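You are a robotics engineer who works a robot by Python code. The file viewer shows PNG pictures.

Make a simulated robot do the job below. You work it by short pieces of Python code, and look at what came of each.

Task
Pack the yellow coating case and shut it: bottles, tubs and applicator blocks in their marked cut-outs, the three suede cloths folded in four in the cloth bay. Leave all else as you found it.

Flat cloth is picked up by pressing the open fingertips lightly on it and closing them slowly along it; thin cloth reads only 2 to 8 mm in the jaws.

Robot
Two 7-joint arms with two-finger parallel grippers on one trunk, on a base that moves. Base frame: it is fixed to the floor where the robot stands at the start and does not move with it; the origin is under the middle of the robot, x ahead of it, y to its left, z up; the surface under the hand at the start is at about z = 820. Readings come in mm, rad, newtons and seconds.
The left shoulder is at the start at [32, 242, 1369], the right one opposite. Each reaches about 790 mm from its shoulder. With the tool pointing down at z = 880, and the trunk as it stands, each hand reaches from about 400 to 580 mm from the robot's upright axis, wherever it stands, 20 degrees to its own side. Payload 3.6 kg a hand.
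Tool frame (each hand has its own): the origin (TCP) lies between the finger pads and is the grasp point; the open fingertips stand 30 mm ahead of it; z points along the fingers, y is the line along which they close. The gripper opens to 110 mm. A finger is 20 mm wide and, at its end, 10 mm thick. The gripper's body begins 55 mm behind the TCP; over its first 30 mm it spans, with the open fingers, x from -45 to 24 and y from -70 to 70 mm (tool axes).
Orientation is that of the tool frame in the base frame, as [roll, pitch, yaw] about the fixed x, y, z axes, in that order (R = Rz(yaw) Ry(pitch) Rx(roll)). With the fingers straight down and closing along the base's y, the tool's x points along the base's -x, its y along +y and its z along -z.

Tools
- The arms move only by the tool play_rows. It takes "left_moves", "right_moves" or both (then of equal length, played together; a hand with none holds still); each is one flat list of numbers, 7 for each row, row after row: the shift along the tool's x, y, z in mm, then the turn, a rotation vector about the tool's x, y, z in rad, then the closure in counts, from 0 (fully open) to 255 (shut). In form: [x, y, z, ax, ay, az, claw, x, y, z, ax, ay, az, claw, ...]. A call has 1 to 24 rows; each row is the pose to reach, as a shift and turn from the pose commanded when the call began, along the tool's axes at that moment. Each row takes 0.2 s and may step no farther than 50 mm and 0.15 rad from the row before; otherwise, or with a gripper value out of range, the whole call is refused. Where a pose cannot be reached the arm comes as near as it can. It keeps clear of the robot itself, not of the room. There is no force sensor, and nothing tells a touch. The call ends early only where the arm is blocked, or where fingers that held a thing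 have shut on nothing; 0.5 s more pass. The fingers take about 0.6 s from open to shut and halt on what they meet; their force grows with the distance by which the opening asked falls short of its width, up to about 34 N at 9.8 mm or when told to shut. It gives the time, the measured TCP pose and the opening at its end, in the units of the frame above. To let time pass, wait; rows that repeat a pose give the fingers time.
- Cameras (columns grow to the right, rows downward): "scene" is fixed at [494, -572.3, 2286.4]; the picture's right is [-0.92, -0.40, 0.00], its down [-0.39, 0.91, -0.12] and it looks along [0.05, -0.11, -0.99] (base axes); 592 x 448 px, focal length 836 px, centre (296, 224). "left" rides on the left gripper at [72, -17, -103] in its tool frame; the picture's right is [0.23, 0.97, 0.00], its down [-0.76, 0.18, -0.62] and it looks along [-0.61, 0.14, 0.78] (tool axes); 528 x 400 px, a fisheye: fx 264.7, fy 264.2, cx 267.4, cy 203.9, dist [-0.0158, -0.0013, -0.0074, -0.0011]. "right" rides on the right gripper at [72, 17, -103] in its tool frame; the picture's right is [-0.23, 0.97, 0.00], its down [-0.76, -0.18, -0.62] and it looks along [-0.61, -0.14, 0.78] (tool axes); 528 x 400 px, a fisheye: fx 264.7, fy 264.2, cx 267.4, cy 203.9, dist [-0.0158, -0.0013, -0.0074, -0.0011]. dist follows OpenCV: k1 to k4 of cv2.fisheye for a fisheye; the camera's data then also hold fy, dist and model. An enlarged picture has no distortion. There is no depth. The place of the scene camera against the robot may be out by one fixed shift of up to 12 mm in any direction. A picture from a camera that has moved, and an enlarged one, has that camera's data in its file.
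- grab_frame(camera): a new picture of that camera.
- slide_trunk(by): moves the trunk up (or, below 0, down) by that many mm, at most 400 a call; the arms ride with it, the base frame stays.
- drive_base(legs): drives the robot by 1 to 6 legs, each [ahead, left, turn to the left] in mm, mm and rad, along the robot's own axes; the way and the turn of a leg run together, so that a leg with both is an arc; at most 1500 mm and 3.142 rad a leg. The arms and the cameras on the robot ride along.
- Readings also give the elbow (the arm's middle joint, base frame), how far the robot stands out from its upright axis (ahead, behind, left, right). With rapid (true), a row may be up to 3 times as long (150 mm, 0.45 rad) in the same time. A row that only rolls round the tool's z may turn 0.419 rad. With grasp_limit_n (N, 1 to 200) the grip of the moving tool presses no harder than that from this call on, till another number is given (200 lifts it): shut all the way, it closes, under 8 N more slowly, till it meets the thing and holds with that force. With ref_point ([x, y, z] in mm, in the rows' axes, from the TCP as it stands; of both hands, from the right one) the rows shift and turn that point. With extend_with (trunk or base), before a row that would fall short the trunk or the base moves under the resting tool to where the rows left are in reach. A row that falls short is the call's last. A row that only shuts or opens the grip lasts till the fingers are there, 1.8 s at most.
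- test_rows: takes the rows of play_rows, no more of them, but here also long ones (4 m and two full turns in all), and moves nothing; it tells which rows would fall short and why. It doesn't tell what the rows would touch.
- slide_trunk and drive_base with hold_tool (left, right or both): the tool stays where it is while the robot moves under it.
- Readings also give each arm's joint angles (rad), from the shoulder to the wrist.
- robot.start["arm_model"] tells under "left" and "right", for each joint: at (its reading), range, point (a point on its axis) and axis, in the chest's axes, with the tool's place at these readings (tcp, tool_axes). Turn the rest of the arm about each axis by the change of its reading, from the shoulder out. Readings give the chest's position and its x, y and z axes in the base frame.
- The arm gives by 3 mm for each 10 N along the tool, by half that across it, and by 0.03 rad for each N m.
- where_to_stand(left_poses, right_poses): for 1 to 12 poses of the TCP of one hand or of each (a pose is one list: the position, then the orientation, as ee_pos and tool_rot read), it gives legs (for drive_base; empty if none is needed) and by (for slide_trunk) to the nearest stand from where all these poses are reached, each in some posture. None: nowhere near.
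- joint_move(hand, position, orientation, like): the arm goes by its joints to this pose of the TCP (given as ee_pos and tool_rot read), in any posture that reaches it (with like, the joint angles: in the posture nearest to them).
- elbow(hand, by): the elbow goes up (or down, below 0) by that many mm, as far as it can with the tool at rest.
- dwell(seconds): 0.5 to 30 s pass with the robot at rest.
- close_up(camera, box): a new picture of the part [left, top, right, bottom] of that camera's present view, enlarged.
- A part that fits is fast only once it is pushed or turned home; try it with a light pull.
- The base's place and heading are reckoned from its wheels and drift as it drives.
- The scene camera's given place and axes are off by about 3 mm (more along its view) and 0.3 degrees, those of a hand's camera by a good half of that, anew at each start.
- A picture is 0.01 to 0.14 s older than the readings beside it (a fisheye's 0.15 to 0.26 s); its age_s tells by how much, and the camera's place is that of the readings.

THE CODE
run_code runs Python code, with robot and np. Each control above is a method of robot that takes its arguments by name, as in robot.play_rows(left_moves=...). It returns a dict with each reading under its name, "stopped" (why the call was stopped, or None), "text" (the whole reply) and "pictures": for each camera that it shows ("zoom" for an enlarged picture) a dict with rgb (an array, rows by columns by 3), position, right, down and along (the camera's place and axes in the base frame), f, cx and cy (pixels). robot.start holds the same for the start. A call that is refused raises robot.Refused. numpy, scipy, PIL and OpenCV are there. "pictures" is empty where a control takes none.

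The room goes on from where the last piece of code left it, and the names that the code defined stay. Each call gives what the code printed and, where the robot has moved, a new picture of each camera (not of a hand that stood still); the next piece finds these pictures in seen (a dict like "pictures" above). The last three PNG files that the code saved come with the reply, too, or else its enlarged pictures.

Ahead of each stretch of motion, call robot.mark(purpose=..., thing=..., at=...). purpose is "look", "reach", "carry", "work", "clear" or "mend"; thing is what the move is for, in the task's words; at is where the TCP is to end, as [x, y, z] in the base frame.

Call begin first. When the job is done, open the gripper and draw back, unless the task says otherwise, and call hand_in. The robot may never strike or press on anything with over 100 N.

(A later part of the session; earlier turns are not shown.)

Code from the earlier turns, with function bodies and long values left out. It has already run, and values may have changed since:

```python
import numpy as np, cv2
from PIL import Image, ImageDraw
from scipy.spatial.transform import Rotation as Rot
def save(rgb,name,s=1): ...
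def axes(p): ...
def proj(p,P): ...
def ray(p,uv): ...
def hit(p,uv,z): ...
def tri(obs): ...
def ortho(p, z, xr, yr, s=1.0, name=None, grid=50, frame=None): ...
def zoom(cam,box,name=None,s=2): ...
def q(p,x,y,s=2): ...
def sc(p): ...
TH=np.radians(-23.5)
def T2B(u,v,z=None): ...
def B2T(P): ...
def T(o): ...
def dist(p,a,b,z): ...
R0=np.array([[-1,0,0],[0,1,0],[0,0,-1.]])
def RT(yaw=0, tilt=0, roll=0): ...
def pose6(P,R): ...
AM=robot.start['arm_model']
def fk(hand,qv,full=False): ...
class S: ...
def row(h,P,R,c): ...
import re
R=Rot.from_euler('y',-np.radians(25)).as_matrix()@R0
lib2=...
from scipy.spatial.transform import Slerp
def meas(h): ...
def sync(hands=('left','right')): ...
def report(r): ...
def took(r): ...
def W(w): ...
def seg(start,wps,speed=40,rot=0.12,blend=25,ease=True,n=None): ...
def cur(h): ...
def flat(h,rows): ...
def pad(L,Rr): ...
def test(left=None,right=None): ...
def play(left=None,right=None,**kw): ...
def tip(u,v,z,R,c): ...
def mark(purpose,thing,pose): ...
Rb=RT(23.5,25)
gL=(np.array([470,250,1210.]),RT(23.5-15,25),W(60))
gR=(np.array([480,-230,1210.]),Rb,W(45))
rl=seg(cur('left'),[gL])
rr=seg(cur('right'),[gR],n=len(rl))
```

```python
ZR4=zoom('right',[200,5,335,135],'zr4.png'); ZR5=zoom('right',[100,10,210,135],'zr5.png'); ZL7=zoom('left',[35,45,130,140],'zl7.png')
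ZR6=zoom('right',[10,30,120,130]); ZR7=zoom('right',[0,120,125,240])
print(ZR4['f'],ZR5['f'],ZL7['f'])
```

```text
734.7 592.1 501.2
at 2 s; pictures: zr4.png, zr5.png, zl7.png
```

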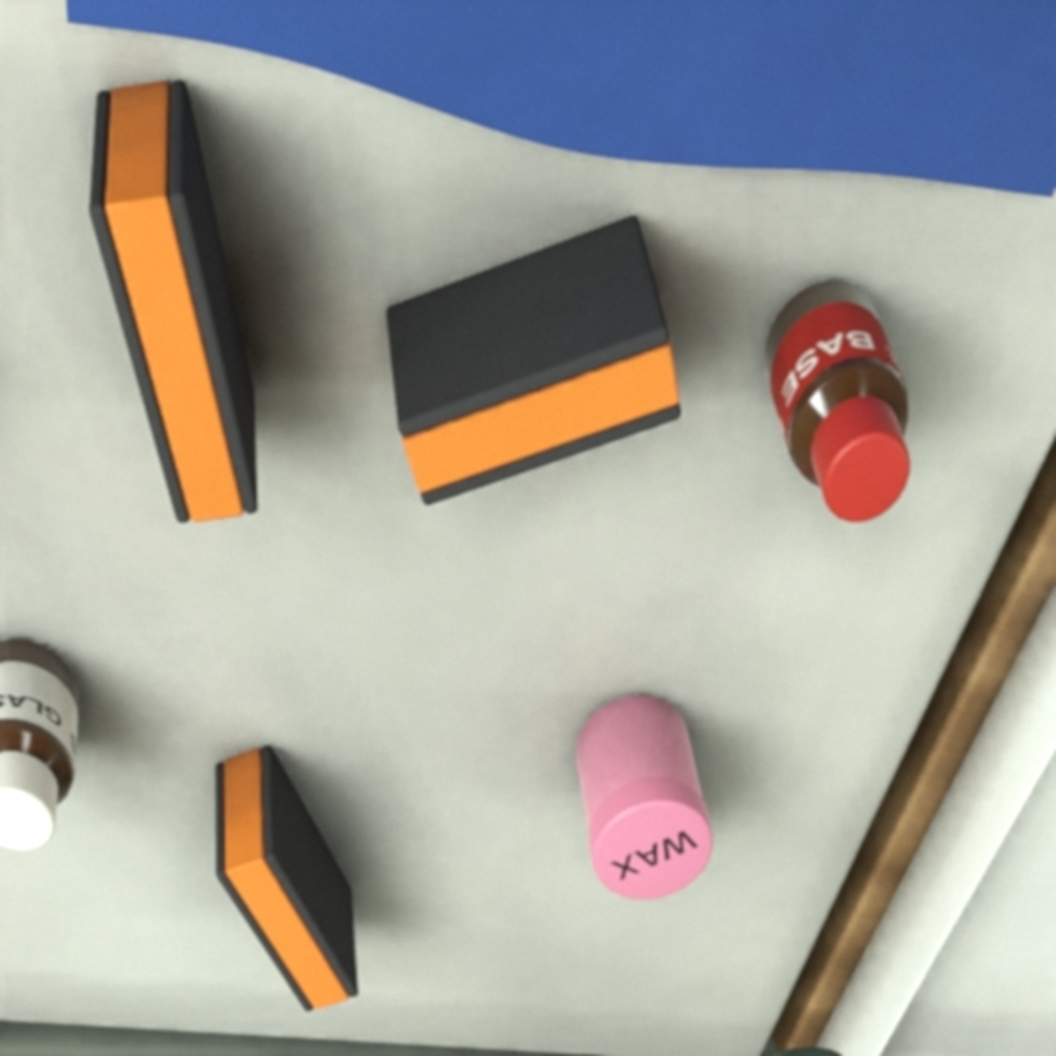

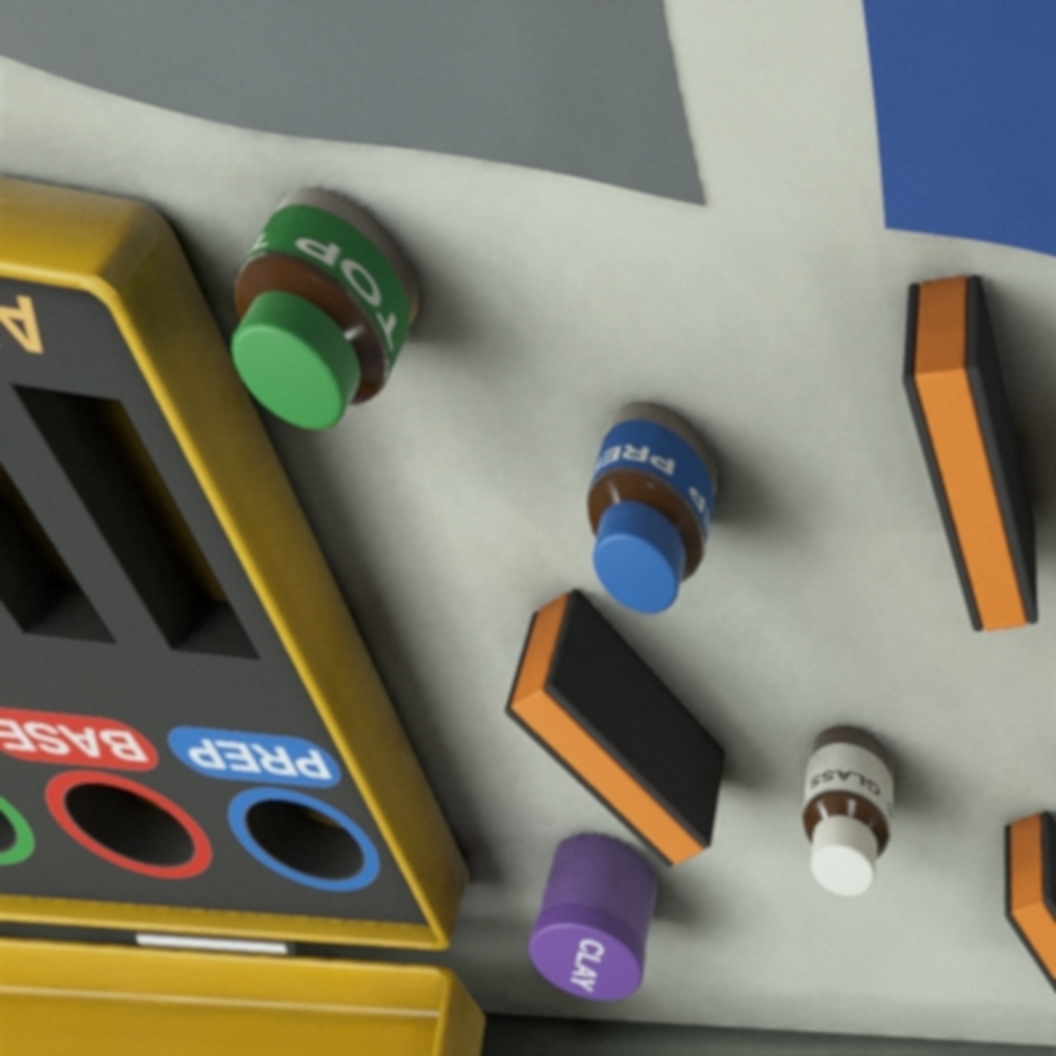

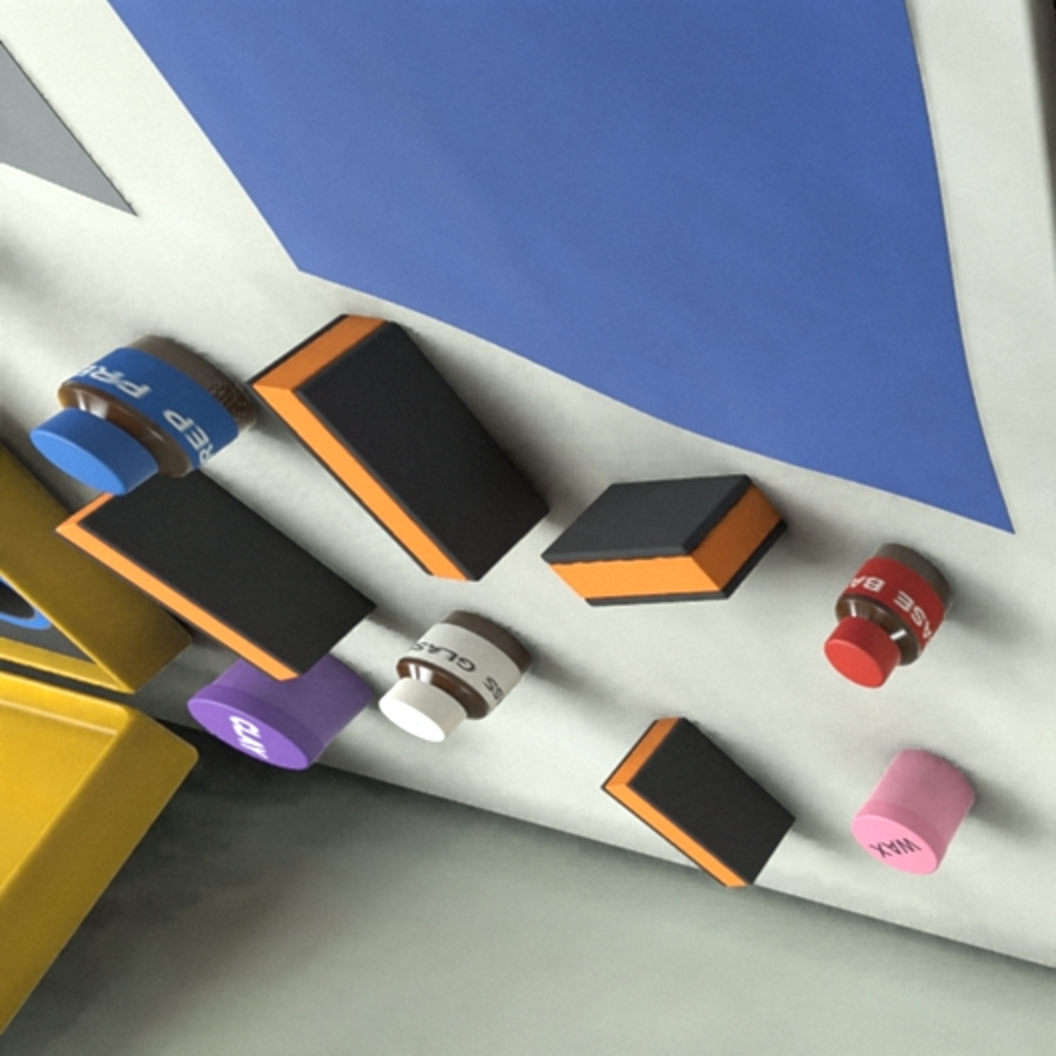

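```python
def H(p,x,y,z): return B2T(hit(*q(p,x,y),z))
print('wax',T([q(ZR4,651,849),q(ZL7,895,843)]),H(ZR4,651,849,875))
print('red',T([q(ZR4,866,476),q(ZL7,854,662)]),H(ZR4,866,476,885))
print('white',T([q(ZR5,841,868),q(ZL7,412,718)]),H(ZR5,841,868,885))
print('blue',T([q(ZR5,636,575),q(ZL7,80,460)]),H(ZR5,636,575,885))
print('green',H(ZR5,287,376,885),'clay',H(ZR5,585,960,875),'PREP',H(ZR5,304,839,856),'BASE',H(ZR5,129,824,856))
def blk(p,pts,z=875):
    c=np.array([H(p,*a,z) for a in pts]); d=(c[2]+c[3]-c[0]-c[1])/2
    return c.mean(0),round(float(np.degrees(np.arctan2(d[1],d[0]))),1),round(float(np.linalg.norm(d)),1),round(float(np.linalg.norm(c[0]-c[1]+c[3]-c[2])/2),1)
print('C',blk(ZR4,[(106,207),(168,196),(242,515),(190,521)]))
print('B',blk(ZR4,[(226,869),(263,857),(348,997),(313,1009)]))
print('D',blk(ZR4,[(669,344),(679,404),(421,492),(404,436)]))
print('A',blk(ZR5,[(513,707),(545,689),(704,849),(676,864)]))
```

```text
wax (array([748.7, 100.4, 877.5]), array([1.2, 1.2])) [749.2 100.6 875. ]
red (array([620. , 120.5, 886.8]), array([1.3, 1.3])) [619.5 120.5 885. ]
white (array([ 749.9, -102. ,  889.5]), array([0.5, 0.5])) [ 753.1 -102.7  885. ]
blue (array([ 652.1, -150.2,  888.9]), array([0.5, 0.5])) [ 654.9 -151.1  885. ]
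green [ 617.4 -224.3  885. ] clay [ 819.9 -209.5  875. ] PREP [ 788.6 -300.6  856. ] BASE [ 789.4 -356.7  856. ]
C (array([627.4, -52.9, 875. ]), 15.3, 68.7, 13.8)
B (array([801.1, -16.2, 875. ]), 29.0, 68.5, 13.8)
D (array([624.3,  35.9, 875. ]), -63.4, 68.5, 14.2)
A (array([ 734.5, -177.5,  875. ]), 33.5, 68.6, 14.1)
at 2 s; pictures: none, as the robot has not moved
```

```python
ITEM={'green':(615.5,-224),'blue':(653,-151),'white':(752.8,-103),'red':(620,120.5),'clay':(819,-210.5),'wax':(749,100.5),
'A':(733,-178.5,33.2),'B':(801,-17,29.0),'C':(626.5,-53,15.3),'D':(623.5,36,-63.4)}
robot.mark(purpose='reach',thing='bottles, tubs and applicator blocks',at=[480,-230,950])
r=took(robot.slide_trunk(by=-260)); sync()
print(r['text'])
```

```text
t 6.2 stopped: None
  left T [330.9 416.8 950.4] tip [343.4 418.8 923.2] w 59.5 elbow [  17.5  574.7 1115. ] q [1.86, 1.19, -1.57, 2.32, -2.33, 1.58, -2.69]
  right T [531.5 -19.1 950.1] tip [543.1 -14.1 922.9] w 44.5 elbow [ 458.5 -335.3 1065.9] q [1.53, 1.0, -1.2, 2.3, 1.8, -2.0, 1.87]
clock: 6.2
left_ee_pos: [469.7, 250.3, 950.4]
left_tool_rot: [3.137, 0.436, 2.878]
left_grip_width: 59.5
left_joint angles: [1.859, 1.185, -1.573, 2.323, -2.328, 1.578, -2.691]
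left_elbow: [245.2, 520.1, 1115.0]
right_ee_pos: [479.8, -229.4, 950.1]
right_tool_rot: [-3.138, 0.433, 3.141]
right_grip_width: 44.5
right_joint angles: [1.532, 1.002, -1.204, 2.297, 1.805, -1.997, 1.874]
right_elbow: [286.8, -490.3, 1065.9]
trunk travel left (down, up): [-223.0, 540.0]
robot x, y, heading: [0.3, -3.2, 0.002]
stands out: [500.0, 270.0, 580.0, 560.0]
chest position: [81.4, 0.1, 1109.9]
chest axes: [[0.9743, 0.0, -0.2253], [0.0, 1.0, 0.0], [0.2253, 0.0, 0.9743]]
at 6 s; pictures: scene, right, left
```

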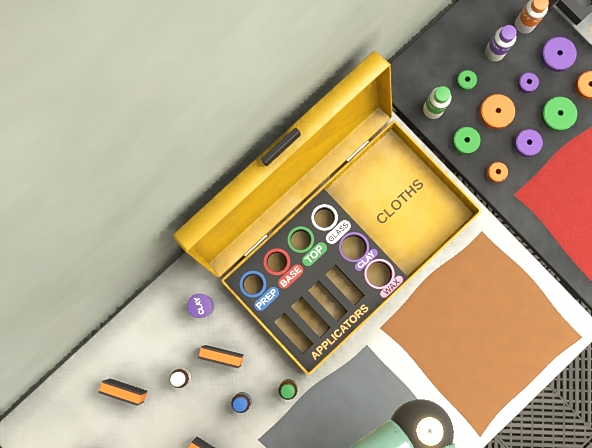

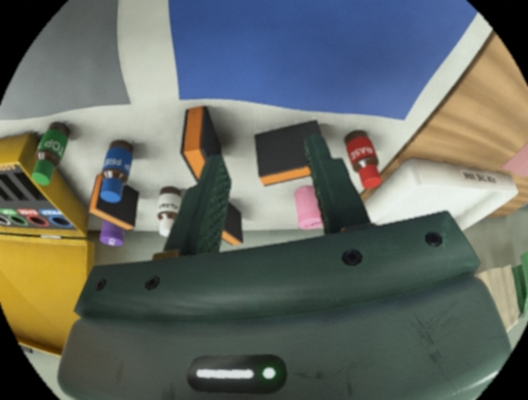

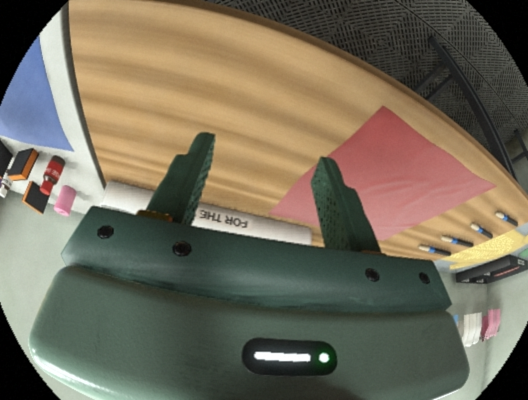

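```python
ZR8=zoom('right',[170,90,400,200])
robot.mark(purpose='reach',thing='TOP bottle',at=[float(a) for a in T2B(545,-200,950)])
r=took(robot.drive_base(legs=[[69,19,-0.412]])); sync()
print(r['text'])
print(B2T(r['robot x, y, heading'][:2]),np.degrees(r['robot x, y, heading'][2]))
```

```text
t 8.1 stopped: None
  left T [532. 281. 950.] tip [544.2 277.8 922.8] w 59.5 elbow [ 307.7  551.6 1115. ] q [1.86, 1.18, -1.57, 2.32, -2.33, 1.58, -2.69]
  right T [ 540.9 -198.5  949.4] tip [ 553.5 -198.5  922.2] w 44.5 elbow [ 347.7 -458.3 1066.1] q [1.53, 1.0, -1.2, 2.3, 1.8, -2.0, 1.87]
clock: 8.1
left_ee_pos: [599.9, 45.6, 950.0]
left_tool_rot: [3.137, 0.435, 2.466]
left_grip_width: 59.5
left_joint angles: [1.859, 1.182, -1.574, 2.321, -2.327, 1.58, -2.693]
left_elbow: [502.1, 383.2, 1115.0]
right_ee_pos: [416.9, -397.7, 949.4]
right_tool_rot: [-3.14, 0.434, 2.73]
right_grip_width: 44.5
right_joint angles: [1.532, 1.002, -1.203, 2.297, 1.803, -1.997, 1.873]
right_elbow: [136.1, -558.9, 1066.1]
trunk travel left (down, up): [-223.0, 540.0]
robot x, y, heading: [68.9, 5.6, -0.412]
stands out: [500.0, 320.0, 580.0, 560.0]
chest position: [143.6, -27.8, 1109.9]
chest axes: [[0.8926, -0.3902, -0.2256], [0.4006, 0.9163, 0.0002], [0.2067, -0.0906, 0.9742]]
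[61.  32.6] -23.605861159389917
at 8 s; pictures: scene, right, left, 068_zoom.png
```

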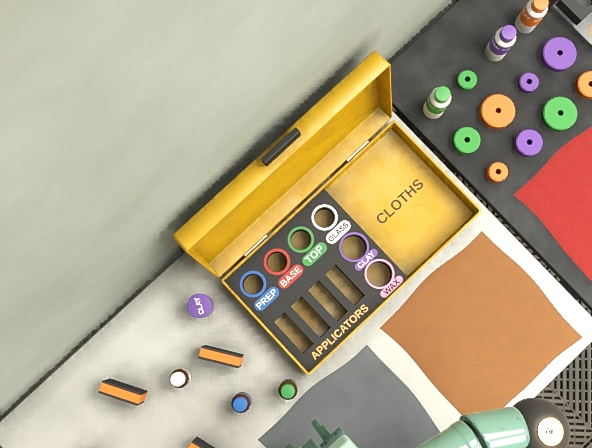

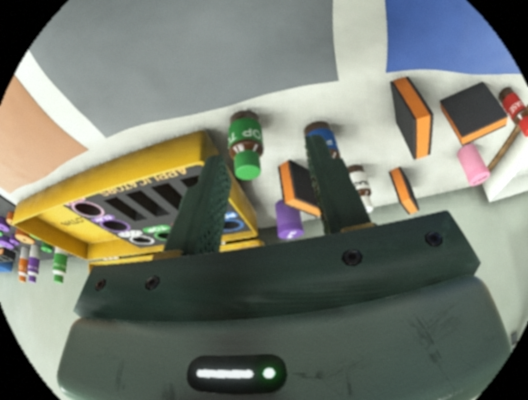

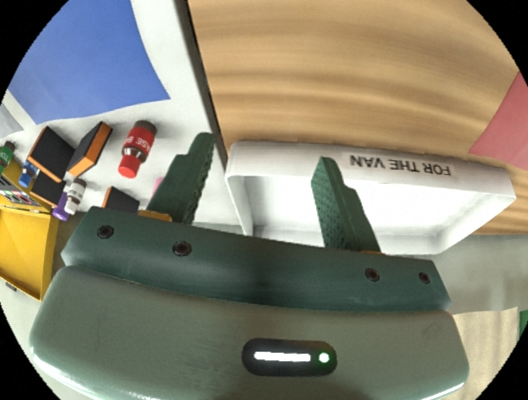

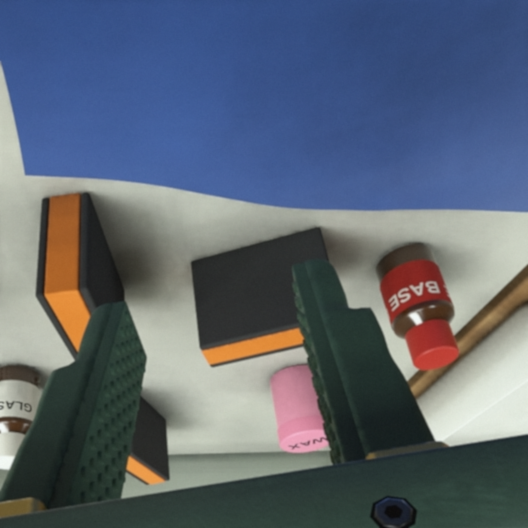

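```python
lib3=r'''
from scipy.optimize import least_squares
from scipy.ndimage import map_coordinates, gaussian_filter
def TB(P):
    P=np.asarray(P,float); c,s=np.cos(TH),np.sin(TH)
    return np.stack([c*P[...,0]-s*P[...,1],s*P[...,0]+c*P[...,1],P[...,2]],-1)
def circ(u,v,z,r,a0=0,a1=360,n=48):
    a=np.radians(np.linspace(a0,a1,n)); return np.stack([u+r*np.cos(a),v+r*np.sin(a),np.full(n,z)],-1)
def line(a,b,n=14,m=0.08):
    t=np.linspace(m,1-m,n)[:,None]; return np.array(a,float)*(1-t)+np.array(b,float)*t
def rect(u,v,z,L,Wd,ang=0,n=12):
    a=np.radians(ang); e1=np.array([np.cos(a),np.sin(a),0]); e2=np.array([-np.sin(a),np.cos(a),0]); c=np.array([u,v,z],float)
    k=[c+e1*i*L/2+e2*j*Wd/2 for i,j in((-1,-1),(1,-1),(1,1),(-1,1))]
    return [line(k[i],k[(i+1)%4],n if i%2==0 else max(4,n//2),0.12) for i in range(4)]
def fingermask(p):
    im=p['rgb'].astype(float); r,g,b=im[...,0],im[...,1],im[...,2]
    m=((g>r*1.2)&(g>b*1.03)&(g<b*1.45)&(g<150)&(g-r>7)).astype(np.uint8)
    m=cv2.morphologyEx(m,cv2.MORPH_OPEN,np.ones((5,5),np.uint8)); m=cv2.morphologyEx(m,cv2.MORPH_CLOSE,np.ones((7,7),np.uint8))
    return cv2.dilate(m,np.ones((7,7),np.uint8))>0
def fit(p,model,x0,search=(8,4,3,2),mask=None,prior=None,thr=4.):
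    im=np.stack([gaussian_filter(p['rgb'][...,k].astype(float),0.8) for k in range(3)],-1); x=np.array(x0,float); x0=x.copy()
    Hh,Ww=im.shape[:2]
    for w in search:
        cs=[proj(p,TB(c)) for c in model(x)]; U=np.concatenate(cs)
        Tn=np.concatenate([np.gradient(c,axis=0) for c in cs]); N=np.stack([-Tn[:,1],Tn[:,0]],-1); N/=np.linalg.norm(N,axis=1)[:,None]+1e-9
        o=np.arange(-w-1,w+1.01,0.25); Q=U[:,None]+N[:,None]*o[None,:,None]
        pr=np.stack([map_coordinates(im[...,k],[Q[...,1],Q[...,0]],order=3,mode='nearest') for k in range(3)],-1)
        g=np.linalg.norm(np.gradient(pr,axis=1),axis=2)*4
        gw=g*np.exp(-0.5*(o/(w*1.1))**2); j=np.argmax(gw[:,4:-4],1)+4; ii=np.arange(len(U))
        for _ in range(3):
            j=np.clip(j+np.sign(g[ii,j+1]-g[ii,j-1]).astype(int)*(np.maximum(g[ii,j+1],g[ii,j-1])>g[ii,j]),1,len(o)-2)
        E=Q[ii,j]; ok=(g[ii,j]>thr)&(U[:,0]>3)&(U[:,0]<Ww-4)&(U[:,1]>3)&(U[:,1]<Hh-4)
        if mask is not None: ok&=~mask[np.clip(U[:,1].astype(int),0,Hh-1),np.clip(U[:,0].astype(int),0,Ww-1)]
        def res(xx):
            r=((np.concatenate([proj(p,TB(c)) for c in model(xx)])-E)*N).sum(1)[ok]
            return r if prior is None else np.r_[r,(xx-x0)/np.array(prior)]
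        s=least_squares(res,x,loss='cauchy',f_scale=max(w/5,0.5),diff_step=None); x=s.x
    r=res(x)[:ok.sum()]
    return x,(int((abs(r)<1).sum()),len(U),round(float(np.median(abs(r))),2))
def overlay(p,curves,name,s=2,flip=False):
    I=Image.fromarray(p['rgb'].astype(np.uint8)); I=I.resize((I.width*s,I.height*s),Image.BICUBIC); d=ImageDraw.Draw(I)
    for c in curves:
        for a in (proj(p,TB(c))+.5)*s-.5:
            if abs(a).max()<5000: d.ellipse([a[0]-1.3,a[1]-1.3,a[0]+1.3,a[1]+1.3],fill=(0,255,255))
    (I.rotate(180) if flip else I).save(name)
def look(cam,Tp,half,name=None,tries=1):
    """enlarge round a point given in table coordinates; half in px of the plain picture"""
    p=robot.grab_frame(camera=cam)['pictures'][cam]
    if cam=='scene': p=sc(p)
    c=proj(p,TB(np.array(Tp,float))); Hh,Ww=p['rgb'].shape[:2]
    z=zoom(cam,[max(c[0]-half,0),max(c[1]-half,0),min(c[0]+half,Ww),min(c[1]+half,Hh)],name)
    return sc(z) if cam=='scene' else z
'''
open('lib3.py','w').write(lib3); exec(lib3)
np.set_printoptions(precision=2,suppress=True,linewidth=170)
HOLE={'blue':(784.5,-302,18,23),'red':(784.5,-357.5,18,23),'green':(784.5,-413.5,18,23),'white':(784.5,-469,18,23),'clay':(712.5,-471,22,26),'wax':(650,-471,22,26)}
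for k,h in HOLE.items():
    zz=look('scene',(h[0],h[1],856),37)
    x,e=fit(zz,lambda x:[circ(x[0],x[1],856,x[2]),circ(x[0],x[1],856,x[3])],h); print(k,x,e); HOLE[k]=tuple(x)
SLOT={}
for i,v in enumerate((-296,-335.7,-375.5,-415)):
    zz=look('scene',(677,v,856),37)
    x,e=fit(zz,lambda x:rect(x[0],x[1],856,x[2],x[3],x[4]),(677,v,73,25,0)); print(i,x,e); SLOT[i]=tuple(x)
G=look('right',(615,-224,860),60,'g.png')
Gf=zoom('right',[160,125,380,260],'gf.png')
```

```text
blue [ 784.67 -301.89   18.24   22.57] (96, 96, 0.02)
red [ 784.57 -357.81   18.23   22.6 ] (96, 96, 0.23)
green [ 784.45 -413.87   18.32   22.62] (96, 96, 0.25)
white [ 784.35 -469.95   18.3    22.58] (96, 96, 0.21)
clay [ 712.39 -471.81   22.1    25.59] (91, 96, 0.24)
wax [ 649.33 -471.69   22.17   25.61] (91, 96, 0.01)
0 [ 676.46 -296.19   72.5    24.44   -0.19] (34, 36, 0.01)
1 [ 676.34 -335.8    72.51   25.12   -0.09] (34, 36, 0.02)
2 [ 676.26 -375.74   72.52   25.18   -0.13] (34, 36, 0.01)
3 [ 676.17 -415.71   72.53   25.19   -0.13] (34, 36, 0.04)
at 8 s; pictures: g.png, gf.png
```

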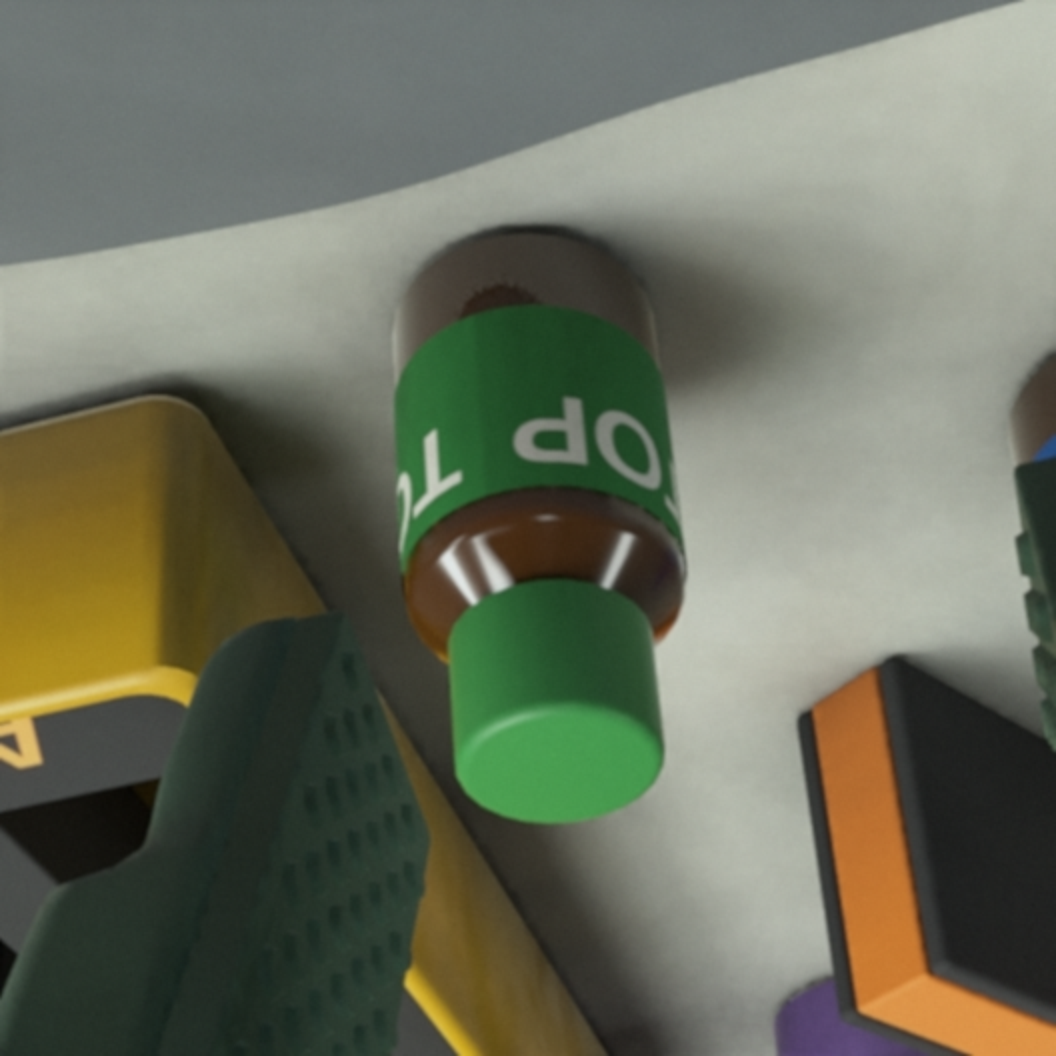

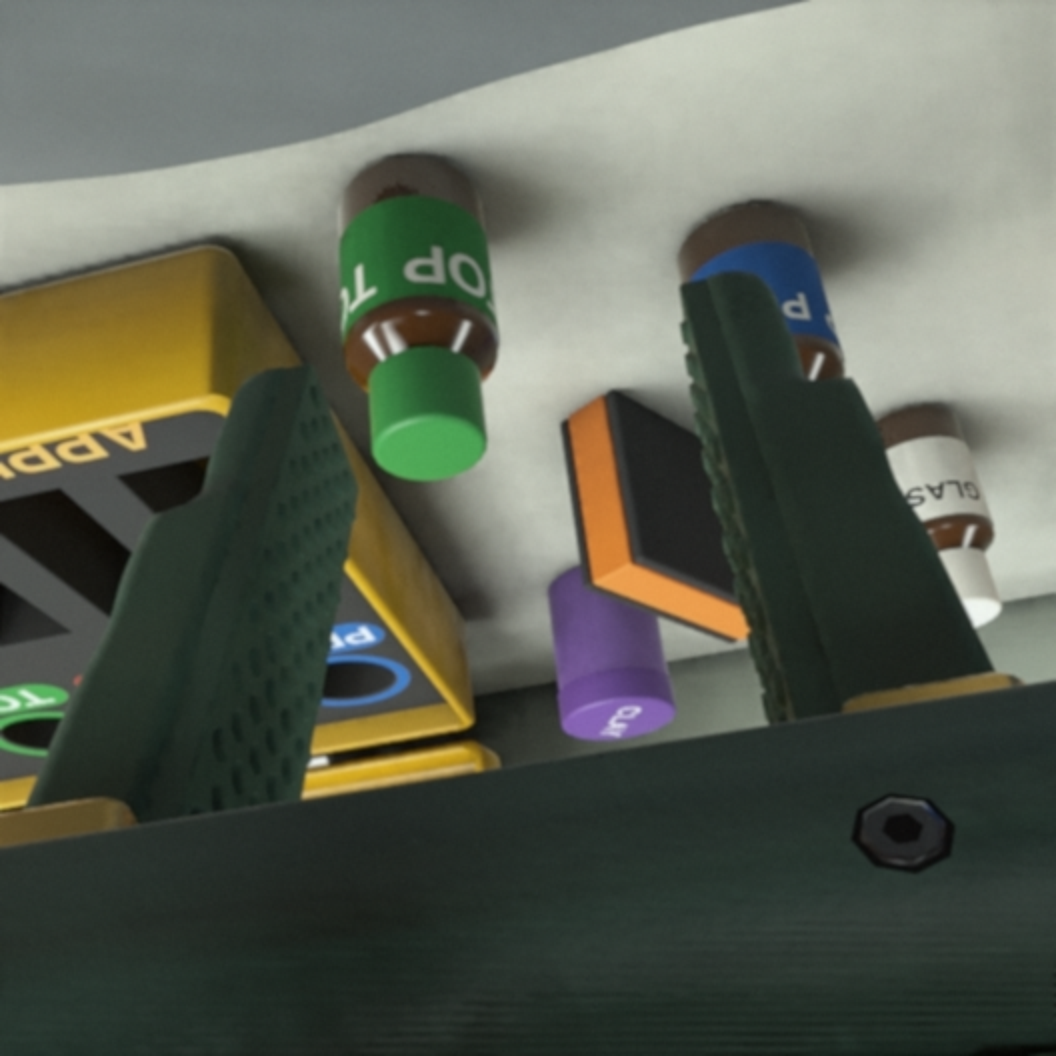

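```python
def intool(p,h,x,y,axis,val):
    P,R=meas(h); o=R.T@(p['position']-P); d=R.T@ray(*q(p,x,y)); return o+d*(val-o[axis])/d[axis]
for a in ((305,365),(357,487),(303,795)): print('inner -y',intool(Gf,'right',*a,1,-22.25),intool(Gf,'right',*a,2,30))
for a in ((305,365),(245,385),(198,497),(152,518),(681,286),(745,272),(775,295),(805,378),(853,378),(990,670)): print(a,intool(Gf,'right',*a,0,10))
def sil(u,v,z0,z1,r,cam,n=10):
    c=B2T(cam); d=np.array([u,v])-c[:2]; L=np.linalg.norm(d); a=np.arctan2(d[1],d[0]); b=np.pi/2+np.arcsin(min(r/L,1))
    return [line((u+r*np.cos(a+s*b),v+r*np.sin(a+s*b),z0),(u+r*np.cos(a+s*b),v+r*np.sin(a+s*b),z1),n) for s in(1,-1)]
def bearing(u,v,cam):
    c=B2T(cam); return np.degrees(np.arctan2(v-c[1],u-c[0]))
def near(u,v,z,r,cam,half=70,n=20): a=bearing(u,v,cam)+180; return circ(u,v,z,r,a-half,a+half,n)
def far(u,v,z,r,cam,half=80,n=20): a=bearing(u,v,cam); return circ(u,v,z,r,a-half,a+half,n)
print('cap top',H(G,559,765,884),H(G,559,765,886), 'base',H(G,525,226,821))
cam=G['position']
def bot(x): 
    u,v,zb,zl0,zl1,zc0,zt,R,Rc=x
    return [near(u,v,zb,R-.5,cam),near(u,v,zl0,R,cam),near(u,v,zl1,R,cam),near(u,v,zc0,Rc,cam),far(u,v,zt,Rc-.5,cam)]+sil(u,v,zl0,zl1,R,cam)+sil(u,v,zc0,zt,Rc,cam)
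c=H(G,559,765,885)
x0=[c[0],c[1],821,833,857,868,885,16,11.5]
x,e=fit(G,bot,x0,(12,6,3,2),prior=[9,9,9,9,9,9,9,.01,.3]); print(x,e)
overlay(G,bot(x),'g.png')
```

```text
inner -y [ 13.99 -22.25  21.52] [ 10.04 -24.91  30.  ]
inner -y [ -5.5  -22.25  23.61] [ -9.41 -24.23  30.  ]
inner -y [ -6.39 -22.25 -28.74] [-68.31 -53.15  30.  ]
(305, 365) [ 10.   -24.94  30.08]
(245, 385) [ 10.   -32.75  28.05]
(198, 497) [ 10.   -33.43   2.8 ]
(152, 518) [ 10.   -38.28   0.33]
(681, 286) [10.   23.63 29.44]
(745, 272) [10.   31.44 29.49]
(775, 295) [10.   33.7  21.81]
(805, 378) [10.   33.26  2.09]
(853, 378) [10.   37.68  0.22]
(990, 670) [ 10.    37.5  -42.91]
cap top [ 617.01 -225.16  884.  ] [ 614.13 -224.47  886.  ] base [ 600.78 -220.58  821.  ]
[ 617.97 -225.33  817.98  831.39  854.55  867.09  883.76   16.     11.46] (117, 140, 0.28)
at 8 s; pictures: g.png
```

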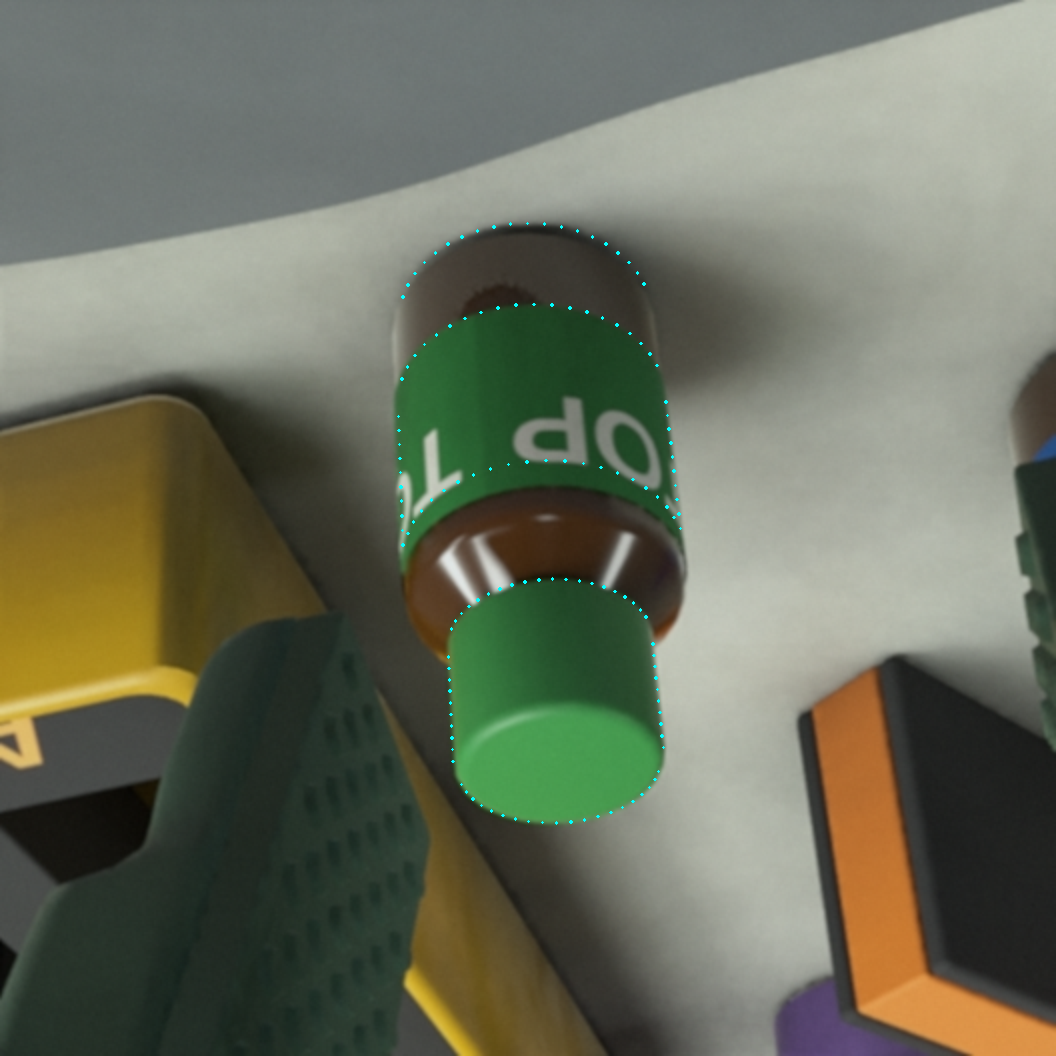

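```python
x0=[618,-225.3,819,831.4,857.8,867,883.8,16.1,11.5]
x,e=fit(G,bot,x0,(4,3,2),prior=[9,9,9,9,9,9,9,.01,.3]); print(x,e, x[2:7]-x[6])
BX=x.copy()
def chest():
    return np.array(S.last['chest position']),np.array(S.last['chest axes']).T
def ik(h,P,R,q0,C=None,w=0.02):
    c,A=C or chest(); Pc=A.T@(P-c); Rc=A.T@R; lo,hi=np.array(AM[h]['range']).T; q0=np.clip(np.array(q0,float),lo+1e-3,hi-1e-3)
    def f(qv):
        p,r=fk(h,qv); return np.r_[(p-Pc)/100,Rot.from_matrix(r@Rc.T).as_rotvec(),w*(qv-q0)]
    s=least_squares(f,q0,bounds=(lo,hi)); p,r,pts,_=fk(h,s.x,True)
    return s.x,np.linalg.norm(p-Pc),B2T(A@pts[3]+c),np.linalg.norm(pts[5]-pts[1])
q0=S.last['right_joint angles']
for n,u,v,z,y,t in [('green',621,-225,870,0,30),('hgreen',787,-414,930,-15,30),('hwhite',787,-470,930,-20,30),('hwhite',787,-470,875,-20,30),('clay',822,-210,860,0,30),('B',801,-17,860,29,30),('wax',752,102,860,30,30),('red',622,122,870,35,30),
   ('D',623,36,860,-63,10),('D',623,36,860,-63,0),('D',623,36,860,117,0),('D',623,36,860,117,-10),('D',623,36,860,27,25),('slot',676,-296,865,0,0),('slot',676,-416,865,0,30),('hwax',650,-472,865,-20,30)]:
    P,R,_=tip(u,v,z,RT(y,t),0); qq,er,el,d=ik('right',P,R,q0)
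    print(n,y,t,qq,round(er,1),el,round(d),robot.test_rows(right_moves=row('right',P,R,0))['text'][:150])
```

```text
[ 618.95 -225.58  816.96  830.41  857.14  866.32  883.07   16.1    11.53] (121, 140, 0.31) [-66.11 -52.65 -25.93 -16.75   0.  ]
green 0 30 [ 1.36  0.99 -1.2   2.09  1.43 -1.7   1.56] 0.0 [ 339.95 -456.91 1033.9 ] 353 every row is in reach
hgreen -15 30 [ 1.61  0.79 -1.14  1.05  1.52 -1.54  0.92] 0.1 [ 396.45 -414.3  1073.42] 548 every row is in reach
hwhite -20 30 [ 1.64  0.8  -1.15  0.88  1.52 -1.48  0.83] 0.1 [ 397.21 -414.48 1080.95] 568 every row is in reach
hwhite -20 30 [ 1.55  0.79 -1.18  0.87  1.47 -1.34  0.8 ] 0.1 [ 394.65 -413.52 1058.79] 569 every row is in reach
clay 0 30 [ 1.55  0.46 -1.25  1.01  1.4  -1.38  0.94] 0.1 [ 446.13 -324.69 1043.67] 553 every row is in reach
B 29 30 [ 1.55  0.17 -1.24  0.92  1.47 -1.34  0.59] 0.1 [ 466.53 -234.76 1039.29] 563 every row is in reach
wax 30 30 [ 1.57 -0.04 -1.33  0.95  1.4  -1.37  0.85] 0.1 [ 465.58 -170.48 1041.81] 560 every row is in reach
red 35 30 [ 1.49  0.12 -1.35  1.6   1.39 -1.67  1.31] 0.0 [ 461.31 -218.21 1015.59] 460 every row is in reach
D -63 10 [ 1.72  0.02 -1.55  1.22  2.05 -2.07  2.99] 0.0 [ 472.95 -187.45 1081.35] 526 every row is in reach
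D -63 0 [ 1.67  0.1  -1.46  1.23  2.07 -1.98  2.87] 0.0 [ 472.66 -211.43 1070.21] 523 every row is in reach
D 117 0 [ 1.44  0.03 -1.08  1.23  1.95 -2.38 -0.11] 0.1 [ 459.14 -192.36 1009.83] 523 every row is in reach
D 117 -10 [ 1.47 -0.03 -1.17  1.22  1.94 -2.49  0.02] 0.1 [ 459.81 -173.21 1017.6 ] 525 every row is in reach
D 27 25 [ 1.46  0.31 -1.31  1.74  1.5  -1.8   1.42] 0.0 [ 452.15 -277.69 1010.95] 432 every row is in reach
slot 0 0 [ 1.51  0.72 -1.13  1.24  2.03 -2.15  1.2 ] 0.0 [ 406.68 -395.47 1046.77] 522 every row is in reach
slot 0 30 [ 1.32  1.21 -1.1   1.62  1.57 -1.3   0.78] 0.0 [ 286.84 -492.24 1054.74] 457 every row is in reach
hwax -20 30 [ 1.35  1.29 -1.18  1.66  1.48 -1.35  1.15] 0.0 [ 265.72 -502.71 1067.91] 449 every row is in reach
at 8 s; pictures: scene
```

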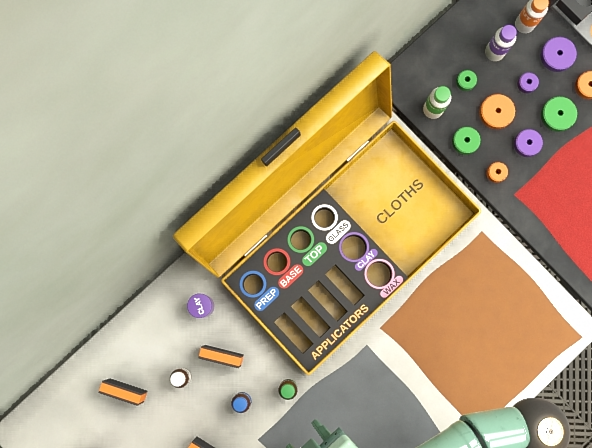

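```python
def botm(cam,R=16.0):
    def m(x):
        u,v,zt=x[:3]
        return [near(u,v,zt-52.4,R,cam),near(u,v,zt-25.8,R,cam),near(u,v,zt-16.7,11.46,cam),far(u,v,zt,11,cam)]+sil(u,v,zt-52.4,zt-25.8,R,cam)+sil(u,v,zt-16.7,zt,11.46,cam)
    return m
Rg=RT(0,30)
g=tip(621,-224.8,870.5,Rg,W(44))
rows=seg(cur('right'),[tip(606,-224.8,903,Rg,W(44)),g],speed=25,blend=12)
mark('reach','TOP bottle',g); play(right=rows)
G=look('right',(618,-225,860),80)
x,e=fit(G,botm(G['position']),[618,-225.3,883.8],(8,4,3,2),mask=None); print(x,e)
overlay(G,botm(G['position'])(x),'g.png')
```

```text
t 9.9 stopped: None
  left T [531.63 281.54 950.2 ] tip [543.87 278.35 922.99] w 59.5 elbow [ 306.91  551.09 1115.  ] q [1.86, 1.18, -1.57, 2.32, -2.33, 1.58, -2.69]
  right T [ 605.42 -224.73  897.1 ] tip [ 620.43 -224.86  871.13] w 44.5 elbow [ 339.65 -455.11 1029.  ] q [1.33, 0.99, -1.16, 2.09, 1.44, -1.73, 1.57]
    right err T [-0.58  0.07  0.62] rot deg [-0.17  0.05 -0.19]
[ 616.7  -224.57  882.59] (103, 120, 0.28)
at 10 s; pictures: scene, right, g.png
```

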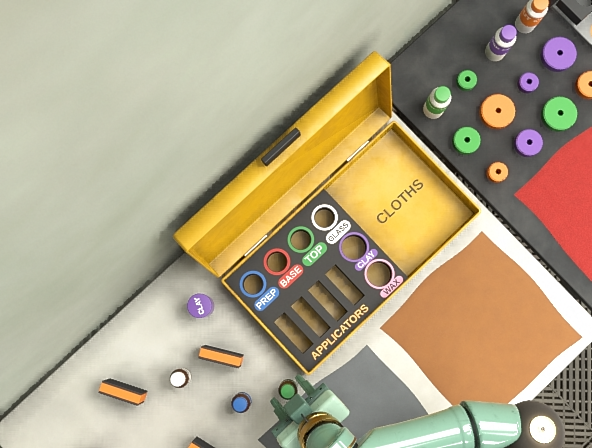

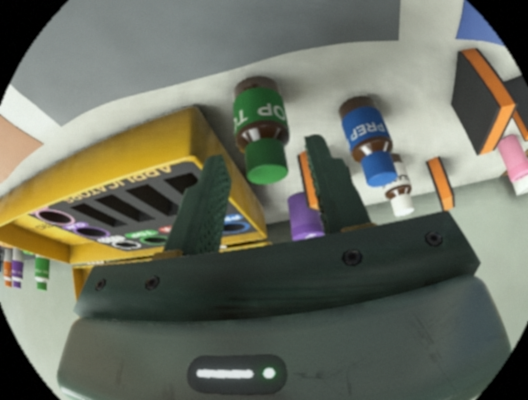

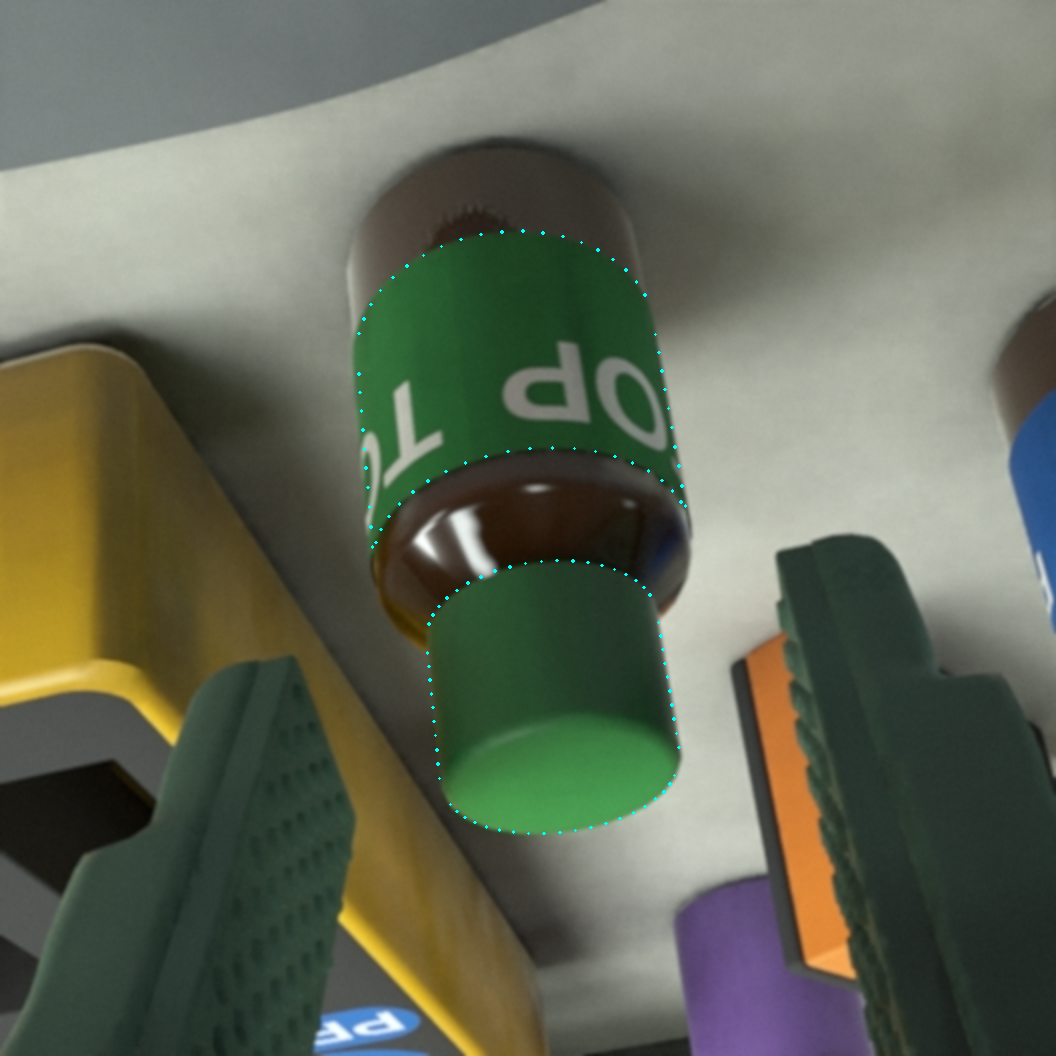

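```python
def tipT(h):
    P,R=meas(h); return B2T(P+30*R[:,2])
sync(['right'])
c=W(15); Rh=RT(-15,30)
g=tip(620,-224.3,869.6,Rg,c)
end=tip(788,-413.9,922,Rh,c)
rows=[g,g]+seg(g,[tip(620,-224.3,938,Rg,c),tip(780,-405,942,Rh,c),end],speed=42,blend=22)
mark('carry','TOP bottle',end); play(right=rows)
HB=B2T(S.pics['right']['position'])
t=tipT('right')
G=look('right',(t[0]-3,t[1],880),110,'g.png')
```

```text
t 12.6 stopped: None
  left T [531.76 281.49 950.2 ] tip [544.   278.3  922.99] w 59.5 elbow [ 306.91  551.09 1115.  ] q [1.86, 1.18, -1.57, 2.32, -2.33, 1.58, -2.69]
  right T [ 773.97 -409.98  948.7 ] tip [ 788.48 -413.84  922.73] w 21.8 elbow [ 398.1  -408.98 1057.9 ] q [1.54, 0.77, -1.0, 1.04, 1.45, -1.58, 0.91]
    right err T [0.46 0.04 0.72] rot deg [ 0.   -0.03  0.09]
Traceback (most recent call last):
  File "code24", line 9, in <module>
    HB=B2T(S.pics['right']['position'])
           ~~~~~~^^^^^^^^^
KeyError: 'right'
at 13 s; pictures: scene, right
```

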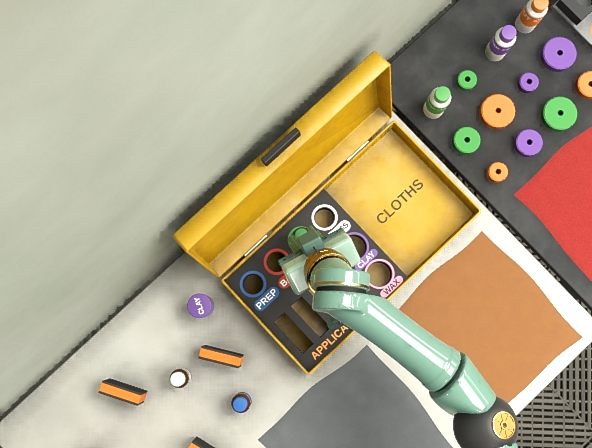

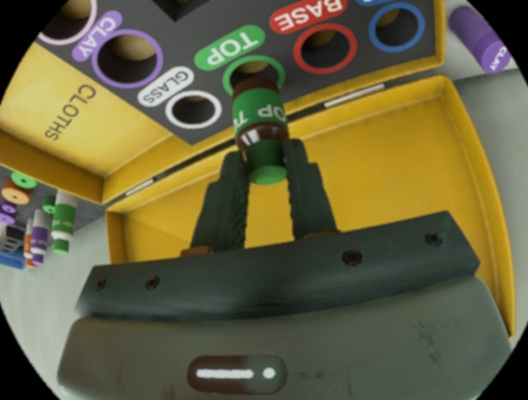

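```python
def tipT(h):
    P,R=meas(h); return B2T(P+30*R[:,2])
def casefit(p,keys,slots=(),x0=(0,0,0,0),mask=None,search=(14,8,4,2)):
    def m(x):
        a=np.radians(x[3]); Rz=np.array([[np.cos(a),-np.sin(a),0],[np.sin(a),np.cos(a),0],[0,0,1]]); c0=np.array([740,-400,0.])
        cs=[]
        for k in keys:
            h=HOLE[k]; cs+=[circ(h[0],h[1],856,h[3]),circ(h[0],h[1],856,h[2])]
        for i in slots:
            s=SLOT[i]; cs+=rect(s[0],s[1],856,s[2],s[3],s[4])
        return [(c-c0)@Rz.T+c0+np.array(x[:3]) for c in cs]
    x,e=fit(p,m,x0,search,mask=mask,prior=[50,50,50,2]); return x,e,m(x)
def casept(x,u,v):
    a=np.radians(x[3]); d=np.array([u-740,v+400]); return np.array([740+np.cos(a)*d[0]-np.sin(a)*d[1]+x[0],-400+np.sin(a)*d[0]+np.cos(a)*d[1]+x[1],856+x[2]])
SLOT[0]=(676.45,-295.85,72.5,25.15,-0.12)
G=zoom('right',[160,10,365,195],'g.png')
t=tipT('right')
xb,e=fit(G,botm(G['position']),[t[0]-3.3,t[1]+1,t[2]+12.5],(8,4,3,2)); print('bottle',xb,e,'rel tip',xb-t)
print(H(G,520,300,856))
overlay(G,botm(G['position'])(xb)+[circ(h[0],h[1],856,r) for h in HOLE.values() for r in h[2:]],'g.png')
```

```text
bottle [ 784.64 -412.99  934.68] (69, 120, 0.81) rel tip [-3.84  0.84 11.96]
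[ 752.52 -392.74  856.  ]
at 13 s; pictures: g.png
```

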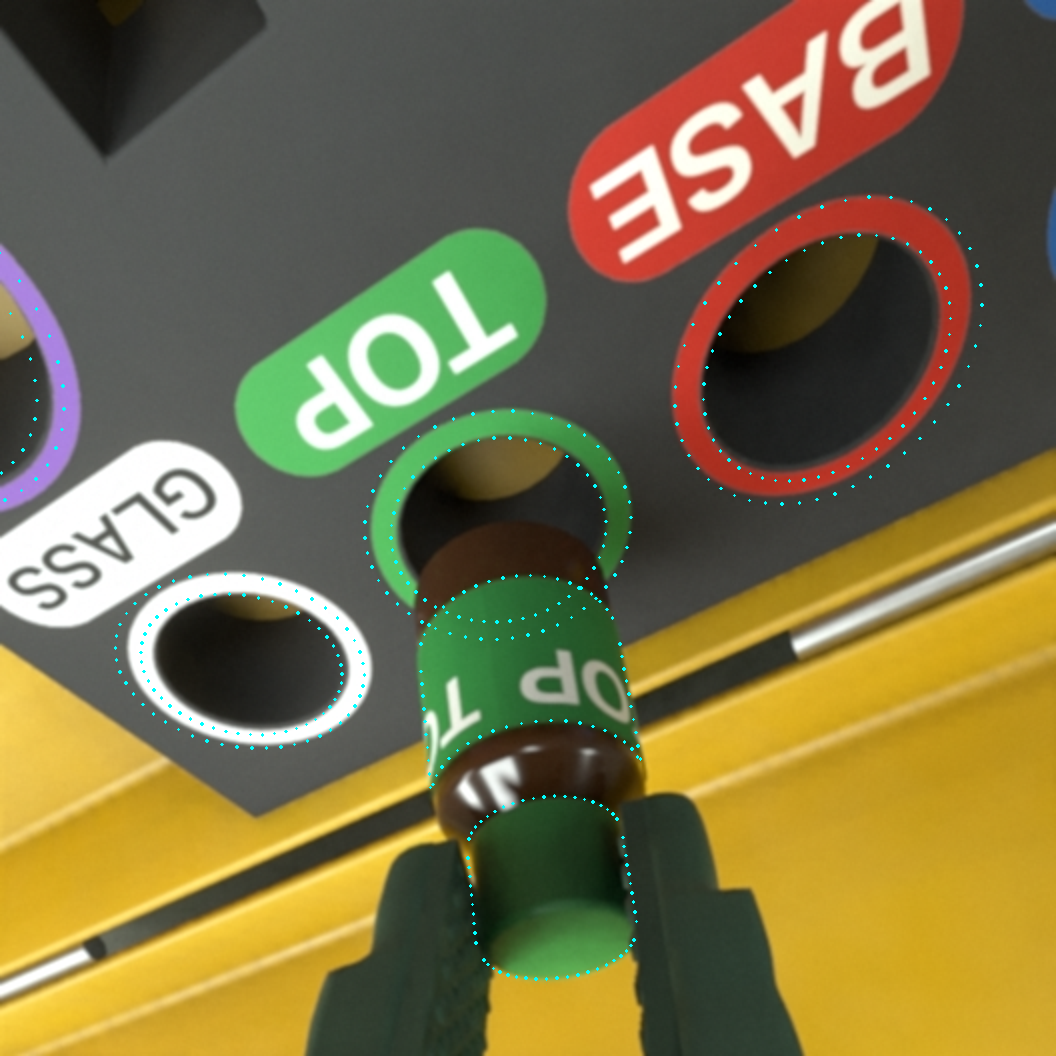

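```python
def botm2(cam,R=16.0):
    b=botm(cam,R)
    def m(x):
        cs=b(x[:3])+[near(x[0],x[1],x[2]-64.5,15.6,cam,60)]; out=[]
        for c in cs:
            c=c.copy(); dz=(x[2]-c[:,2]); 
            du=c[:,0]-x[0]; dv=c[:,1]-x[1]
            c[:,0]+=x[3]*dz/65; c[:,1]+=x[4]*dz/65; c[:,2]+=(x[3]*du+x[4]*dv)/65; out.append(c)
        return out
    return m
xc,e,cs=casefit(G,['green','red','white','clay']); print('case',xc,e,casept(xc,*HOLE['green'][:2]))
G2=look('right',(785,-413,900),62)
xb2,e=fit(G2,botm2(G2['position']),list(xb)+[0,0],(6,4,3,2),prior=[5,5,5,2,2]); print('bottle',xb2,e,'bottom',xb2[:2]+xb2[3:])
overlay(G2,botm2(G2['position'])(xb2)+cs,'g.png')
Gw=zoom('right',[95,5,420,140]); xc2,e,cs2=casefit(Gw,['green','red','white','clay','blue'],x0=xc,search=(4,2)); print(xc2,e,casept(xc2,*HOLE['green'][:2]))
overlay(Gw,cs2,'g2.png')
```

```text
case [ 2.54 -1.18 -4.15  0.82] (234, 384, 0.49) [ 787.18 -414.42  851.85]
bottle [ 785.33 -412.54  934.63   -0.8    -0.79] (81, 140, 0.46) bottom [ 784.53 -413.32]
[ 2.68 -1.44 -4.66  0.77] (361, 480, 0.49) [ 787.32 -414.71  851.34]
at 13 s; pictures: g.png, g2.png
```

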